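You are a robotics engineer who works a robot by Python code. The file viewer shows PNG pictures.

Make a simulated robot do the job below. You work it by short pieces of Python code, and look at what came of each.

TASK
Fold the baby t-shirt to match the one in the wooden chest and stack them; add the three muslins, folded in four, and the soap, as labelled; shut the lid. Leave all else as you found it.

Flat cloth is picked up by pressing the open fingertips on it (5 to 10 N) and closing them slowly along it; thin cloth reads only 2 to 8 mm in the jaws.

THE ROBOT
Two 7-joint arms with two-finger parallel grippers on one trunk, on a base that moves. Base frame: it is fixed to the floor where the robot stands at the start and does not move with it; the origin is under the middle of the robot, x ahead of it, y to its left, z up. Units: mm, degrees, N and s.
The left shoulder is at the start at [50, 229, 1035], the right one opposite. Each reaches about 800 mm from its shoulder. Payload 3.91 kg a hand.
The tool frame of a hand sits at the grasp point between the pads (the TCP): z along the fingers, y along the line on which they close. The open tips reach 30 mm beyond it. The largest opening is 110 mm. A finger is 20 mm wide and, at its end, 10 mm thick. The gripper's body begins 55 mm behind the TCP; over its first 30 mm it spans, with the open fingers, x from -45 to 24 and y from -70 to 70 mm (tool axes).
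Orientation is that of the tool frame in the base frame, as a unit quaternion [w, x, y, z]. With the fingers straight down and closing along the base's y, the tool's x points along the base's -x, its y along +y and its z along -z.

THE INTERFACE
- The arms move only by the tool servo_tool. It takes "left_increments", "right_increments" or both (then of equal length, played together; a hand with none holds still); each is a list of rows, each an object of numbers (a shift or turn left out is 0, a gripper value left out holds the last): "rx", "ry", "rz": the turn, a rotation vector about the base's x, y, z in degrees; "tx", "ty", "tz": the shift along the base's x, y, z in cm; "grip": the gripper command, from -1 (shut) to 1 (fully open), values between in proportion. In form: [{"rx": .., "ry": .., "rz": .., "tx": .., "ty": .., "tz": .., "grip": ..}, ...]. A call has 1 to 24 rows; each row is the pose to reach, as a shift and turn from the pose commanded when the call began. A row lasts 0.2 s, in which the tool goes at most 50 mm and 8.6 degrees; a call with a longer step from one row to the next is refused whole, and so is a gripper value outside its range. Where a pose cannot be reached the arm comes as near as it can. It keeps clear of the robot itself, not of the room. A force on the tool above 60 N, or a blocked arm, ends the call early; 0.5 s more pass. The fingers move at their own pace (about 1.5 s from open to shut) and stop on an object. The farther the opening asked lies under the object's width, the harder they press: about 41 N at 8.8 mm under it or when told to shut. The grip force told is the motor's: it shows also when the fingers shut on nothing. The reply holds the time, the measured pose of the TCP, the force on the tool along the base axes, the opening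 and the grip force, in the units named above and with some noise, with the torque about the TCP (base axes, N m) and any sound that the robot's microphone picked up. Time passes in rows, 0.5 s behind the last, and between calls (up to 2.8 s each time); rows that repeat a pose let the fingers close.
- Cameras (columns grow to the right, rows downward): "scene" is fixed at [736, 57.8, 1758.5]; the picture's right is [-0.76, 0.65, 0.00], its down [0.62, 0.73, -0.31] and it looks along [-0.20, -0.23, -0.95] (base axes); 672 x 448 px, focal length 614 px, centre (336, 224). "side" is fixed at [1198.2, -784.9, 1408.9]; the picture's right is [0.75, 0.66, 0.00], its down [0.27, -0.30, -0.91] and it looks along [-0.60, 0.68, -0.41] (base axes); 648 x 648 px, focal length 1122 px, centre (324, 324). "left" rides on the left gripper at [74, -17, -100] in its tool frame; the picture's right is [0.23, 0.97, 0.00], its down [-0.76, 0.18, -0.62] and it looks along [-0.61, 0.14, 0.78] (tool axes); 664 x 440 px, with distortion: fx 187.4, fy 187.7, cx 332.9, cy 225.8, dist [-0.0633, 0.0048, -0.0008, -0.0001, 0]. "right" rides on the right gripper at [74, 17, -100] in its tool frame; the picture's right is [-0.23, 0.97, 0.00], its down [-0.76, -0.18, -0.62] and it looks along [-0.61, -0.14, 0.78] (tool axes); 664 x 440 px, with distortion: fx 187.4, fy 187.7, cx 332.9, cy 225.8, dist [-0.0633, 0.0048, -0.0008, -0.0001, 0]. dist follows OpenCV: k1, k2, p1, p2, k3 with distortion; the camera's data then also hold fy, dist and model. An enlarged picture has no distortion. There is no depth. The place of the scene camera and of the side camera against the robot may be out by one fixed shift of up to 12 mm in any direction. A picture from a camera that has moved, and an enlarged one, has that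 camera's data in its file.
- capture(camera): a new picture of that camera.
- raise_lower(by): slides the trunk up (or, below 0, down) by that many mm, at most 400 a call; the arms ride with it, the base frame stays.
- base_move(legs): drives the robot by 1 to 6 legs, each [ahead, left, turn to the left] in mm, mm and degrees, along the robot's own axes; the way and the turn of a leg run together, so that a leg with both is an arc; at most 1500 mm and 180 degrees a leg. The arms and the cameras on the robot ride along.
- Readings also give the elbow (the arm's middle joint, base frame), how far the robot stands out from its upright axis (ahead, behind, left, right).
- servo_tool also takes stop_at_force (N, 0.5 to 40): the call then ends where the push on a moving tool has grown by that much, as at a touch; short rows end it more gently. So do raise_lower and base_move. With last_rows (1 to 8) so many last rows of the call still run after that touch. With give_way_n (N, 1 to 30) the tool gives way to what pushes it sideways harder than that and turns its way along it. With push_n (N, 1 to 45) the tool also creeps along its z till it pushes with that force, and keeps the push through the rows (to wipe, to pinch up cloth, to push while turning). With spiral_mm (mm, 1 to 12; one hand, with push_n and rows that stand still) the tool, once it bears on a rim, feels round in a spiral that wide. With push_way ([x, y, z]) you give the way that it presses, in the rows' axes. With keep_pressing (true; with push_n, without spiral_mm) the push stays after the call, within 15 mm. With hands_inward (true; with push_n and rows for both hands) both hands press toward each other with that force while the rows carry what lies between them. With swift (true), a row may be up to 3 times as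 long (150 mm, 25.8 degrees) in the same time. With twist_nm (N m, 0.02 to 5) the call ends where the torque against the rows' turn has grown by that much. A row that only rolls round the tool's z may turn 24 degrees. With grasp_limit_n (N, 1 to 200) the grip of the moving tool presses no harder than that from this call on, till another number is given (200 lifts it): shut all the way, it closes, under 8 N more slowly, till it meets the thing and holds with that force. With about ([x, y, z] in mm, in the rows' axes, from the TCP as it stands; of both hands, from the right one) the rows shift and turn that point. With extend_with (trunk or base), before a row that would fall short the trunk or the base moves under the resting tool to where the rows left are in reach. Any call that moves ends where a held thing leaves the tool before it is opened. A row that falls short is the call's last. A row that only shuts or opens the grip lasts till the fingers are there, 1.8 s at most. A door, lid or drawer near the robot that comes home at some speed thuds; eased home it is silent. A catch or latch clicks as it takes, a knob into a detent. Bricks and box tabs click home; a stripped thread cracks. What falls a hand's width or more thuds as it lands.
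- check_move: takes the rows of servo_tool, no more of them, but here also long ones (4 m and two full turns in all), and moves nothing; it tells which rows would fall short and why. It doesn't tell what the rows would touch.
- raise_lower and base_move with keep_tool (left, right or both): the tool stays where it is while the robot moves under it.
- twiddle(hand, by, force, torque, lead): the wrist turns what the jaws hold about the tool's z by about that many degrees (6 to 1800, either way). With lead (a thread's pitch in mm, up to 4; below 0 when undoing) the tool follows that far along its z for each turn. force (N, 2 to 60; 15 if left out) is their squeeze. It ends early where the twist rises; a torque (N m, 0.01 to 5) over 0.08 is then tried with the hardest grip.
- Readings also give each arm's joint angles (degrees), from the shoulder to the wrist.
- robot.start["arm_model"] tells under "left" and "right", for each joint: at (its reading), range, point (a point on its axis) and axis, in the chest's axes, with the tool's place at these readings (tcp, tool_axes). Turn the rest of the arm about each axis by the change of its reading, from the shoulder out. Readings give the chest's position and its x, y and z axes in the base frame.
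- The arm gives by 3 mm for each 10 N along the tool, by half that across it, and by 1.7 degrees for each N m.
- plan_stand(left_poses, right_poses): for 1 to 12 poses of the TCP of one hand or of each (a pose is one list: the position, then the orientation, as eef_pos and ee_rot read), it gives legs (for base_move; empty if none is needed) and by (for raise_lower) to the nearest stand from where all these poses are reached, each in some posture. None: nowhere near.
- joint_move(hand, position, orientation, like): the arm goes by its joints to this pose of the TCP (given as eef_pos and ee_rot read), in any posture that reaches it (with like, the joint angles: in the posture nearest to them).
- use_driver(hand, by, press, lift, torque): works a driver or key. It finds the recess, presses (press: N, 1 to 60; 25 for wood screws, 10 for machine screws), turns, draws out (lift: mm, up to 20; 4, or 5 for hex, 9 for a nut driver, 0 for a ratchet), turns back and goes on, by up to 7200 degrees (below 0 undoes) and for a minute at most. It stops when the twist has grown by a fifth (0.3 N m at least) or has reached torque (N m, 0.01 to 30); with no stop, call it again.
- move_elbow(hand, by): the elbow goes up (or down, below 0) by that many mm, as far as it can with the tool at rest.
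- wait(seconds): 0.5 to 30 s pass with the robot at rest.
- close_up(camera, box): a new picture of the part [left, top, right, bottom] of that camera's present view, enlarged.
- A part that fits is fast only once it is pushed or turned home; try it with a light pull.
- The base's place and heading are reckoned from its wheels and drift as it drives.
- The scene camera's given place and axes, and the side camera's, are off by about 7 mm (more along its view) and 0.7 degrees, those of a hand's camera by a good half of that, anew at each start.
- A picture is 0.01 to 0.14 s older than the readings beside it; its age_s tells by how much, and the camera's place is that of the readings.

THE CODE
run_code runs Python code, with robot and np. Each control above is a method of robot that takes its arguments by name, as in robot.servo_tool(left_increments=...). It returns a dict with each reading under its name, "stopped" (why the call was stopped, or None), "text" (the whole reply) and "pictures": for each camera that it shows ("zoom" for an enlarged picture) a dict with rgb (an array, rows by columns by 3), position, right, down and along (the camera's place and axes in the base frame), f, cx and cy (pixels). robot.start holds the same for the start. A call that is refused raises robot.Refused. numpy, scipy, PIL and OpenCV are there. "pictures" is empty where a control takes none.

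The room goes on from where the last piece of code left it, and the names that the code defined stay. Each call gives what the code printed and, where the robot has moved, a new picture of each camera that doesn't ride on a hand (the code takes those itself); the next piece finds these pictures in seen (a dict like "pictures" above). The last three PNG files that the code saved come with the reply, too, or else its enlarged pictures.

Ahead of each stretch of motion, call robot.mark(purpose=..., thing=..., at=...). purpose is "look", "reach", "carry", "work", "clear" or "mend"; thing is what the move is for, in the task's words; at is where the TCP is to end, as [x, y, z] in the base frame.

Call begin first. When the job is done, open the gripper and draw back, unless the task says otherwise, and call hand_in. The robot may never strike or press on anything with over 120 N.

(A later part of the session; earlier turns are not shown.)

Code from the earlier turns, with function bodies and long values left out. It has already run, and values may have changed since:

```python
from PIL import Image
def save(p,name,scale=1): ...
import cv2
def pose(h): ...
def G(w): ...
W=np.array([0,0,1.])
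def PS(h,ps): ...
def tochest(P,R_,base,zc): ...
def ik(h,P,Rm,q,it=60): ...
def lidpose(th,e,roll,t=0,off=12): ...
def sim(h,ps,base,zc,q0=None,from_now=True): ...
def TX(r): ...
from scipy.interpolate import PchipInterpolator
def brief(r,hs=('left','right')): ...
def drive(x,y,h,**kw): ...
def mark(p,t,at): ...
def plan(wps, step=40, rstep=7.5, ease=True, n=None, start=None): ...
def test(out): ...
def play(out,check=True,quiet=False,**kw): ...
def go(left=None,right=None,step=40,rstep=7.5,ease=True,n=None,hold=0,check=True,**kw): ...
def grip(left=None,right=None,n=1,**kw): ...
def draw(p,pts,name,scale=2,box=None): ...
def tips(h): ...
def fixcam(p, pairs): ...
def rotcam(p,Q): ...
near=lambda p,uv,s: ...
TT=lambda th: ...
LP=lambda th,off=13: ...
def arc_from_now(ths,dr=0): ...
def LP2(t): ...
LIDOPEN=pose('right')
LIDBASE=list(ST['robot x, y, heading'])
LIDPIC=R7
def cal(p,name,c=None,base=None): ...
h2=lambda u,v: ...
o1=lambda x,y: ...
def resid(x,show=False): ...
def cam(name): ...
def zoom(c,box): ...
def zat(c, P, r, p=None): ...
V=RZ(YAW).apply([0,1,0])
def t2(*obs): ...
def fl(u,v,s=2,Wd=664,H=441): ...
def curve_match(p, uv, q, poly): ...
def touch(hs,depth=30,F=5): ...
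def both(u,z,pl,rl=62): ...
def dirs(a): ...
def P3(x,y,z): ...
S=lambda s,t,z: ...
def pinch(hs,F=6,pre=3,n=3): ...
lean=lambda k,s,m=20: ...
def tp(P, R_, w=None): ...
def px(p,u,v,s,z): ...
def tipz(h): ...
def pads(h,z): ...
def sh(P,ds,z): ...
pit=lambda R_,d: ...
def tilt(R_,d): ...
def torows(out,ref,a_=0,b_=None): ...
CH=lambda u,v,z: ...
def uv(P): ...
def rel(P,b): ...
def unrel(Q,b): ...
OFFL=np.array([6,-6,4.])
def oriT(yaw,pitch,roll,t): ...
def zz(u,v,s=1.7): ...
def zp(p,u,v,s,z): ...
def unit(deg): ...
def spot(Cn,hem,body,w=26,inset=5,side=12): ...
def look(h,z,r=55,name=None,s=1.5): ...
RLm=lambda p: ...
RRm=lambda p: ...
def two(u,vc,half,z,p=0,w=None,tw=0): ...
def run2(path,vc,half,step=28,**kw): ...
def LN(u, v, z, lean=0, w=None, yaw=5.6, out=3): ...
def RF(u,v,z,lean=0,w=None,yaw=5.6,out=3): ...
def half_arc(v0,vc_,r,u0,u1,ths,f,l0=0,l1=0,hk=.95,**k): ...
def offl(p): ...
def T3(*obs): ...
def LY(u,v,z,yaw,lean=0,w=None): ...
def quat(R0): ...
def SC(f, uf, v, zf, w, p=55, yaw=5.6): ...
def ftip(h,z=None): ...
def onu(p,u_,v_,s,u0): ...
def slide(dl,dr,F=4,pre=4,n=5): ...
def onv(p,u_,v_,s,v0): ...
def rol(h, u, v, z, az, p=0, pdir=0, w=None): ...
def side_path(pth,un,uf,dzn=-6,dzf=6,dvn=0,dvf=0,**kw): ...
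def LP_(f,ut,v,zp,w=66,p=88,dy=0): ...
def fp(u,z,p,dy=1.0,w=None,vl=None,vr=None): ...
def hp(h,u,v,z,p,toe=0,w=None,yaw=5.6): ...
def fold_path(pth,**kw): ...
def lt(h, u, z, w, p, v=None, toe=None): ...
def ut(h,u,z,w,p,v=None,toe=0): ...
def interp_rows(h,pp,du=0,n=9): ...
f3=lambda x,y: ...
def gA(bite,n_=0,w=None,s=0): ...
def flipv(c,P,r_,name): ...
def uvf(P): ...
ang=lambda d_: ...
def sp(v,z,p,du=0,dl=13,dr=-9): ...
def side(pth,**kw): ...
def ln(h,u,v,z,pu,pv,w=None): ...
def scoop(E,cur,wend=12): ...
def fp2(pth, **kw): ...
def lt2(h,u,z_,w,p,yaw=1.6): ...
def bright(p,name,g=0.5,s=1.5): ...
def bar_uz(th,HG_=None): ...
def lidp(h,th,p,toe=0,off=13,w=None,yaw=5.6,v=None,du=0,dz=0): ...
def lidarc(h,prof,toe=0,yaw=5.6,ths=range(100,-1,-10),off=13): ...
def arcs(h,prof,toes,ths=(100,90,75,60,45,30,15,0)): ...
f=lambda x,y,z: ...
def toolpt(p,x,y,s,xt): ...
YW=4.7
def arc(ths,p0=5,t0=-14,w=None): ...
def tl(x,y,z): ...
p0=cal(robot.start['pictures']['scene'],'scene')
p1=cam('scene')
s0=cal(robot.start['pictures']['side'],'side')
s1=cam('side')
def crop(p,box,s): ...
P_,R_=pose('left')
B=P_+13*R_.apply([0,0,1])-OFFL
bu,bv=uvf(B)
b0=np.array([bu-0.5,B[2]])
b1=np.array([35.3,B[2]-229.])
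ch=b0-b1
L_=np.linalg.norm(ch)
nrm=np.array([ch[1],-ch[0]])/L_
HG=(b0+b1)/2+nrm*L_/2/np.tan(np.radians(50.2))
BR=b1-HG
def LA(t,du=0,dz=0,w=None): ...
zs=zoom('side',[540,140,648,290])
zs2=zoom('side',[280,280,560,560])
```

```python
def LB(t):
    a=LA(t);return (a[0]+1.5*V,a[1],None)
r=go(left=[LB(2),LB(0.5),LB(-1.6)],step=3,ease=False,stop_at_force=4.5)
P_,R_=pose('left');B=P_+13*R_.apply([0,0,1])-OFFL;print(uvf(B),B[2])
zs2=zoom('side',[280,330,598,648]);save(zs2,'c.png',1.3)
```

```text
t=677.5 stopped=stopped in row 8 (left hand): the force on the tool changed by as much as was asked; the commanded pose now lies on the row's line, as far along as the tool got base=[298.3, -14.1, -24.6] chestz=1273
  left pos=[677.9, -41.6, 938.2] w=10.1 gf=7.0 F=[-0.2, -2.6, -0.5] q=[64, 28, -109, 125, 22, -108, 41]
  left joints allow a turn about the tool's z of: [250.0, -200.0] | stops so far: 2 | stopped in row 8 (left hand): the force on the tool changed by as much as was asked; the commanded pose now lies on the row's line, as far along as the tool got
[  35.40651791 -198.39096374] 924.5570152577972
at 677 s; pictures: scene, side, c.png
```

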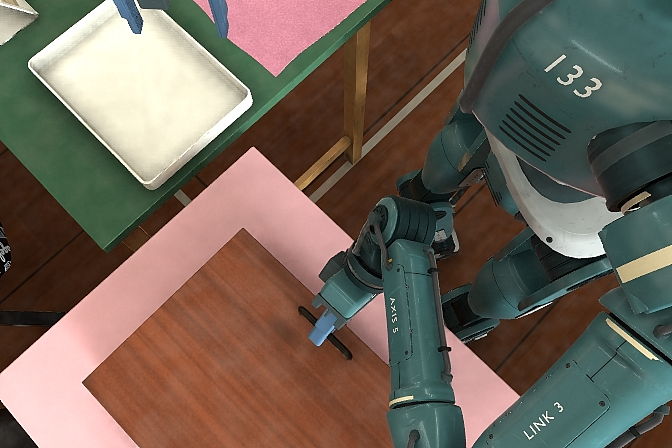

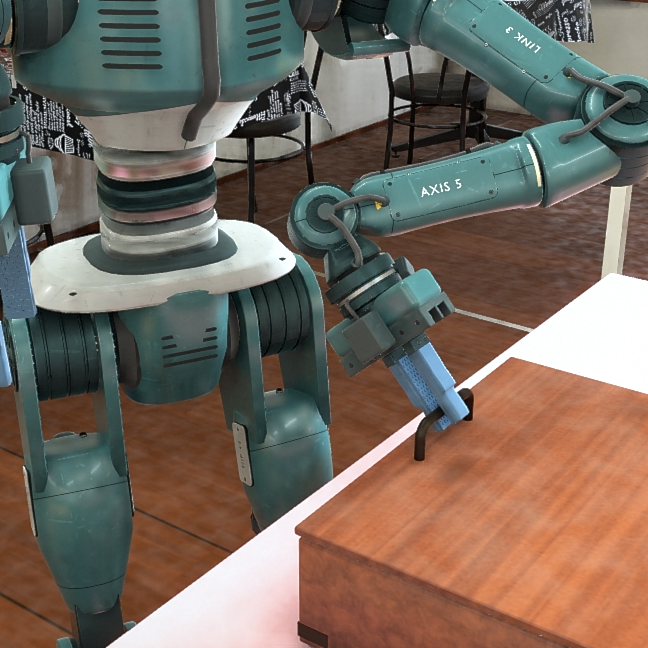

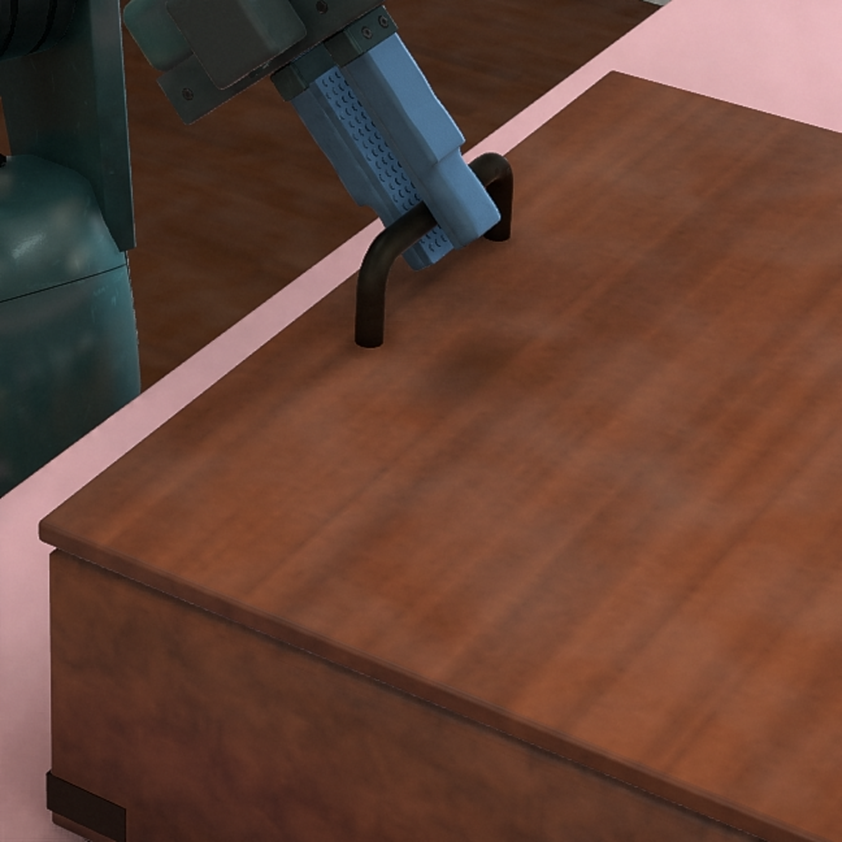

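```python
P_,R_=pose('left');ez=R_.apply([0,0,1])
C1=(P_-14*ez,R_,20);C2=(P_-28*ez+2*W,hp('left',0,0,0,39,0,None,YW)[1],20)
C3=hp('left',28,-180,985,25,0,60,YW);C4=hp('left',30,-110,1075,10,0,100,yaw=-8)
print(test(plan({'left':[C1,C2,C3,C4]},25)))
mark('clear','lid',C4[0])
r=grip(left=20)
print(r['left_wrist_force'])
if np.linalg.norm(r['left_wrist_force'])<4:
    r=go(left=[C1,C2,C3,C4],step=24,rstep=5)
zs2=zoom('side',[280,300,628,648]);save(zs2,'c.png',1.3)
save(cam('left'),'a.png',1.5);save(cam('right'),'b.png',1.5)
```

```text
every row is in reach
t=678.0 stopped=None base=[298.2, -14.0, -24.6] chestz=1274
  left pos=[677.9, -40.1, 938.3] w=20.2 gf=0.0 F=[0.2, 0.7, -0.1] q=[64, 28, -109, 125, 22, -109, 41]
  left joints allow a turn about the tool's z of: [250.0, -200.0] | stops so far: 2
[0.2, 0.7, -0.1]
t=680.4 stopped=None base=[298.2, -14.1, -24.6] chestz=1273
  left pos=[666.7, 47.5, 1108.4] w=99.5 gf=0.0 F=[0.1, 0.7, 0.1] q=[87, 62, -81, 143, 84, -96, 7]
  left joints allow a turn about the tool's z of: [180.0, -160.0] | stops so far: 2
at 680 s; pictures: scene, side, c.png, a.png, b.png
```

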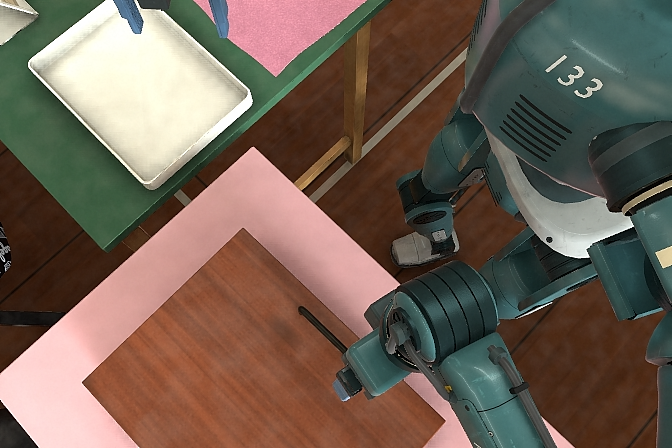

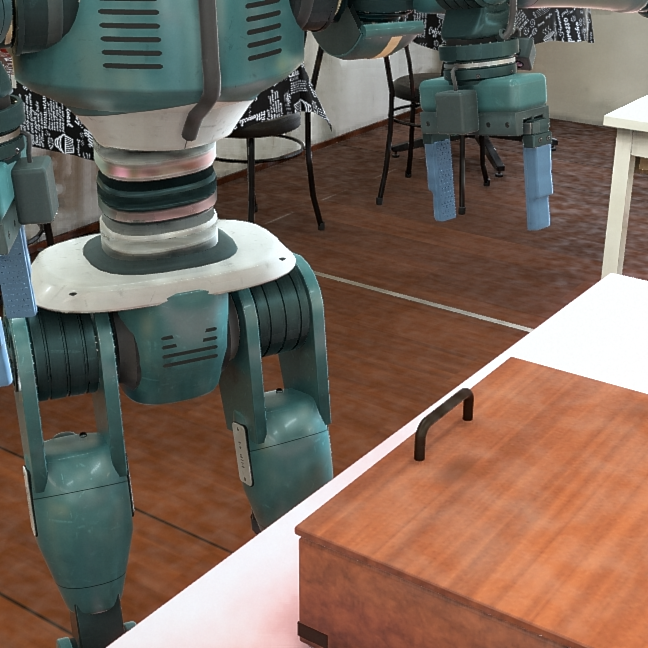

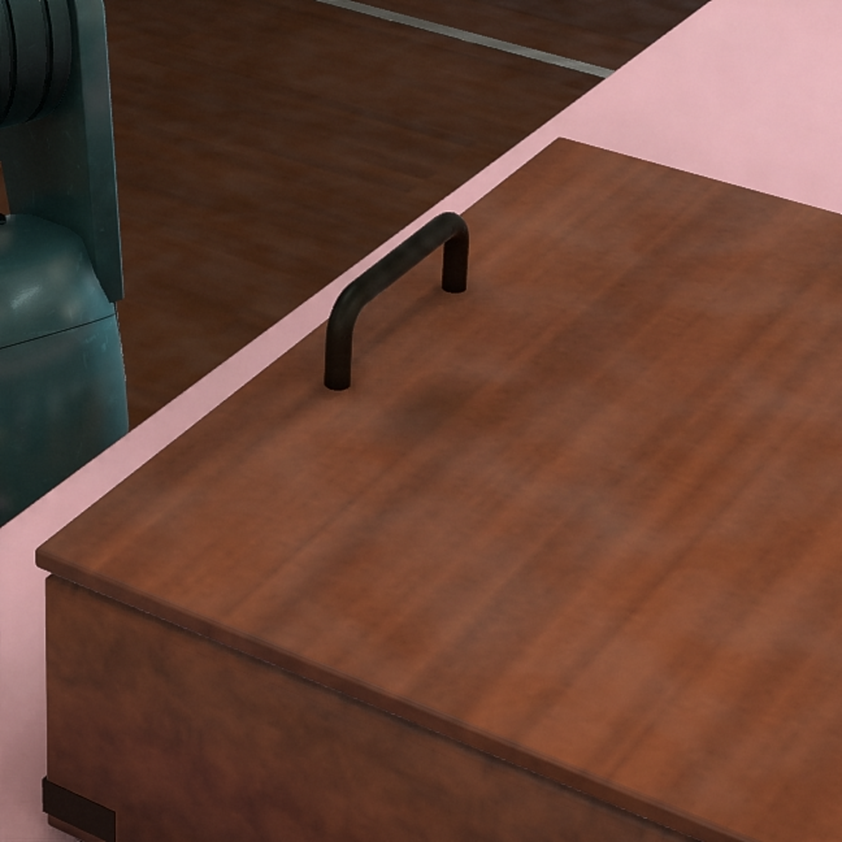

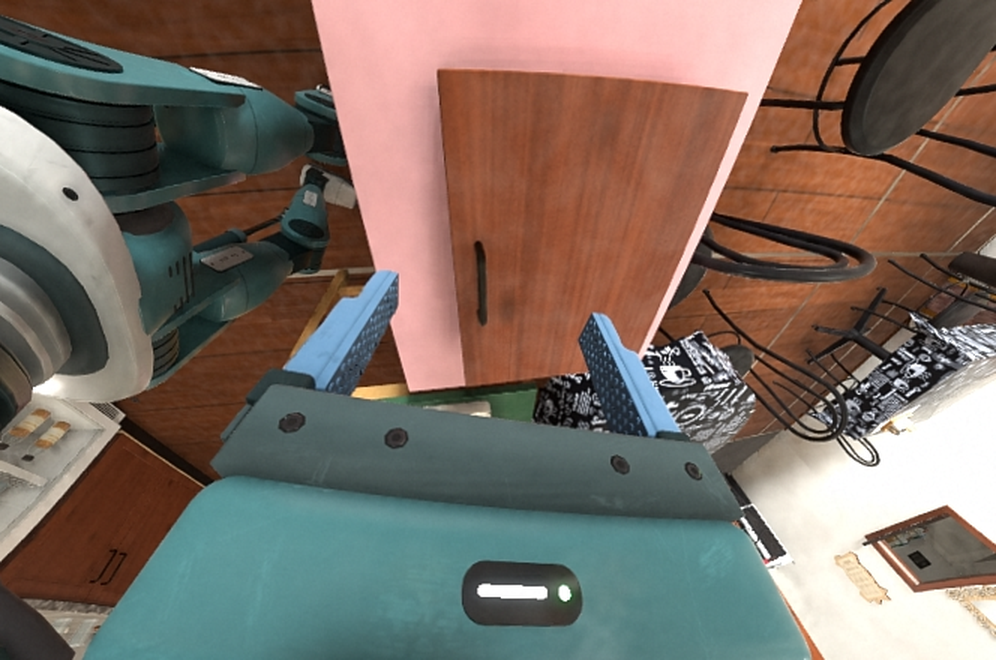

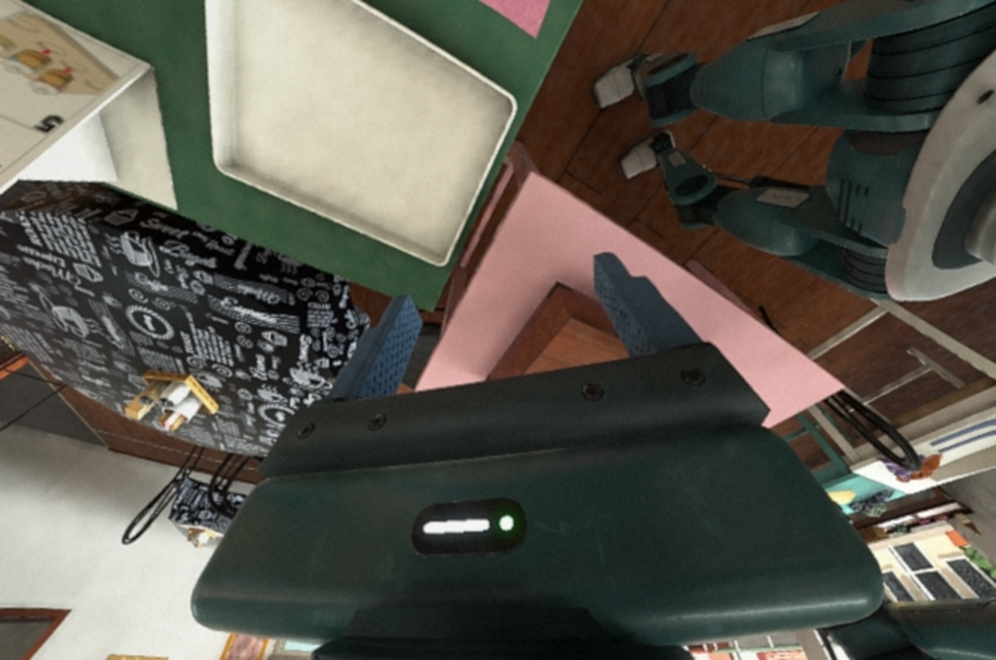

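```python
p1=cam('scene');s1=cam('side')
a0=[px(p0,70+x/3,220+y/3,1,889) for x,y in [(541,9),(61,468),(1148,586)]]
a1=[px(p1,x,y,1,889) for x,y in [(243.5,228),(82.5,382.5),(445,420)]]
print([np.round(b-a,1)[:2].tolist() for a,b in zip(a0,a1)])
Image.fromarray(np.vstack([crop(p0,(0,0,672,448),1.5),crop(p1,(0,0,672,448),1.5)])).save('a.png')
Image.fromarray(np.hstack([crop(s0,(0,0,648,648),1.1),crop(s1,(0,0,648,648),1.1)])).save('b.png')
```

```text
[[12.0, -0.3], [12.6, 0.5], [11.6, -2.2]]
at 680 s; pictures: a.png, b.png
```

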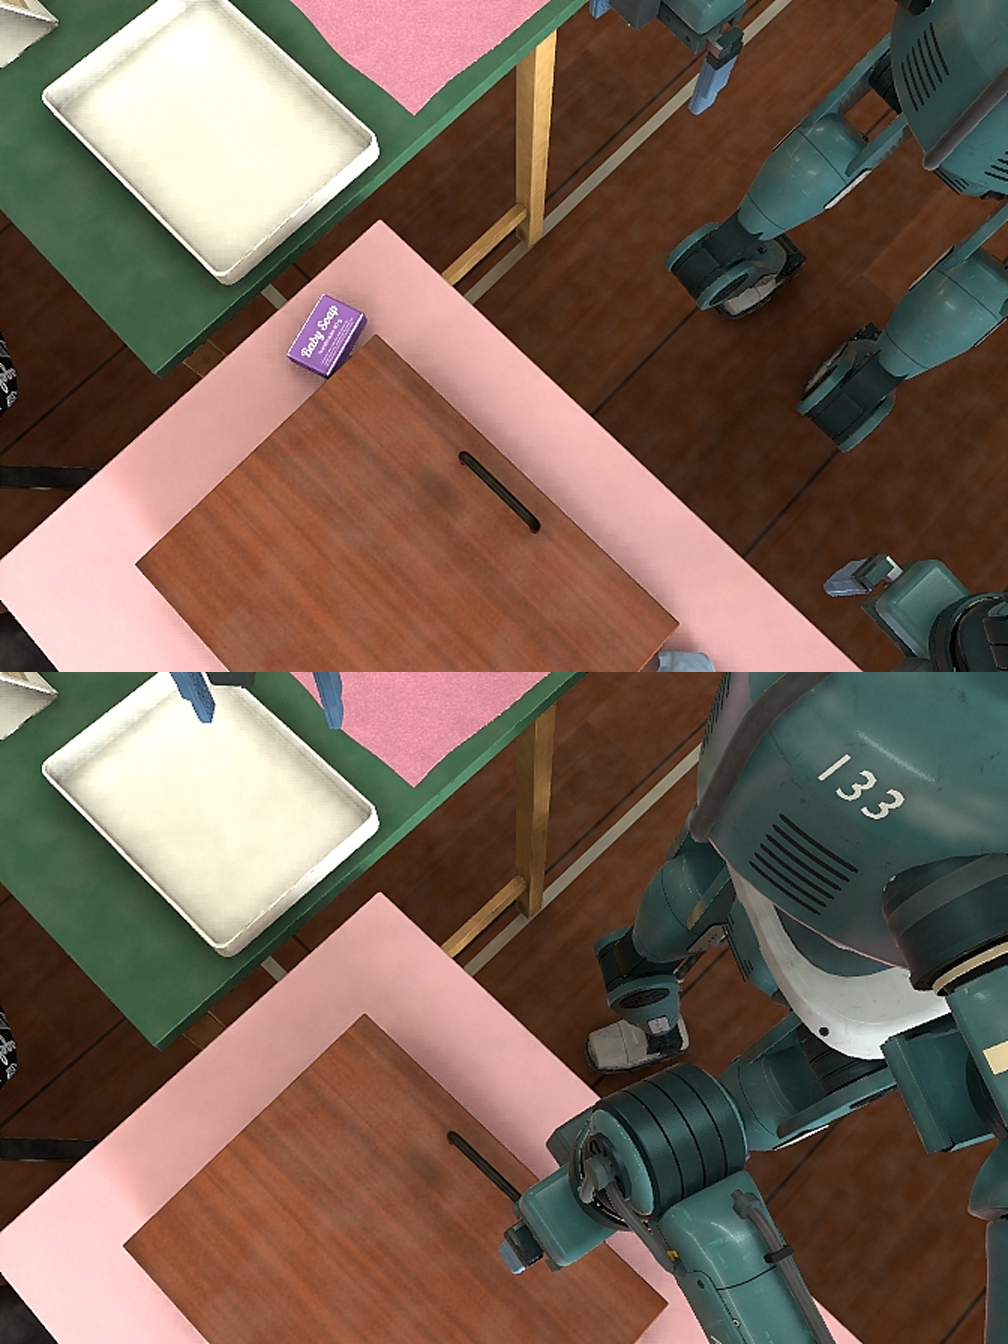

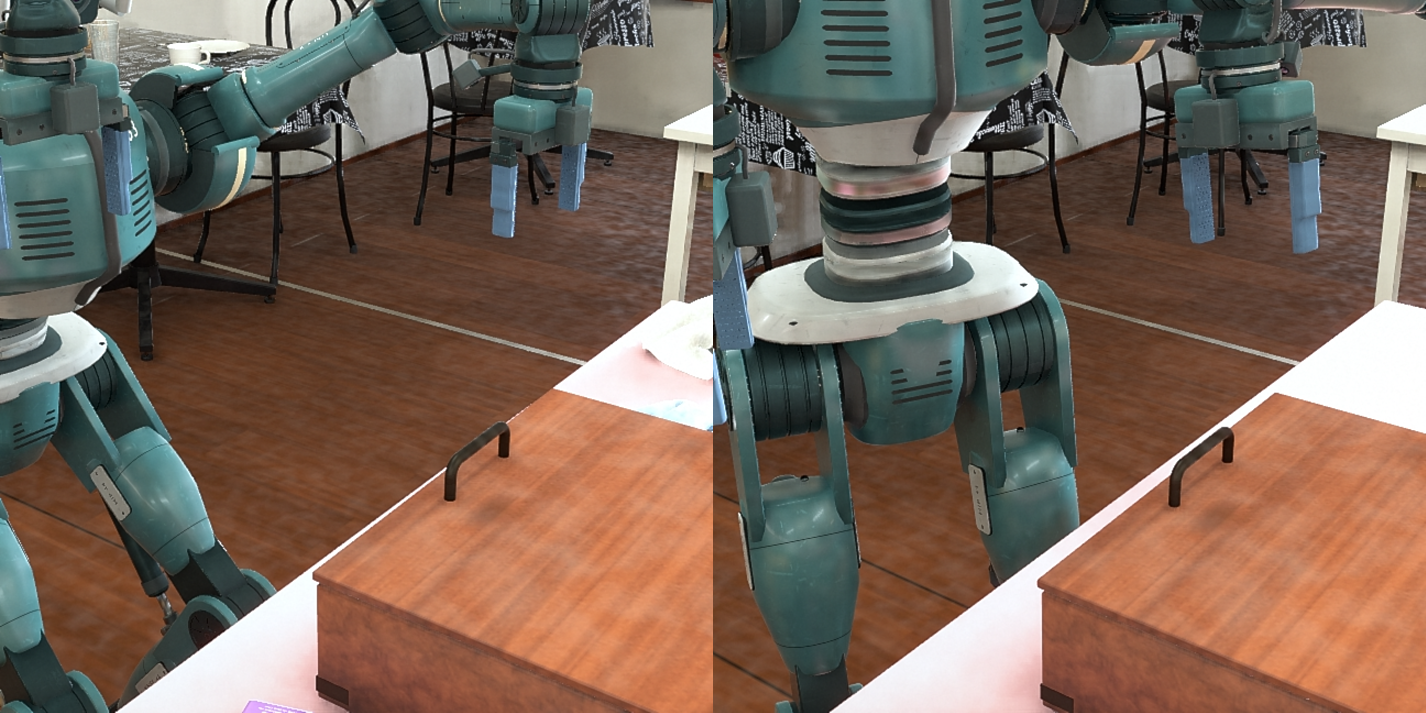

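Request:
hand_in()

```text
Handed in.
```

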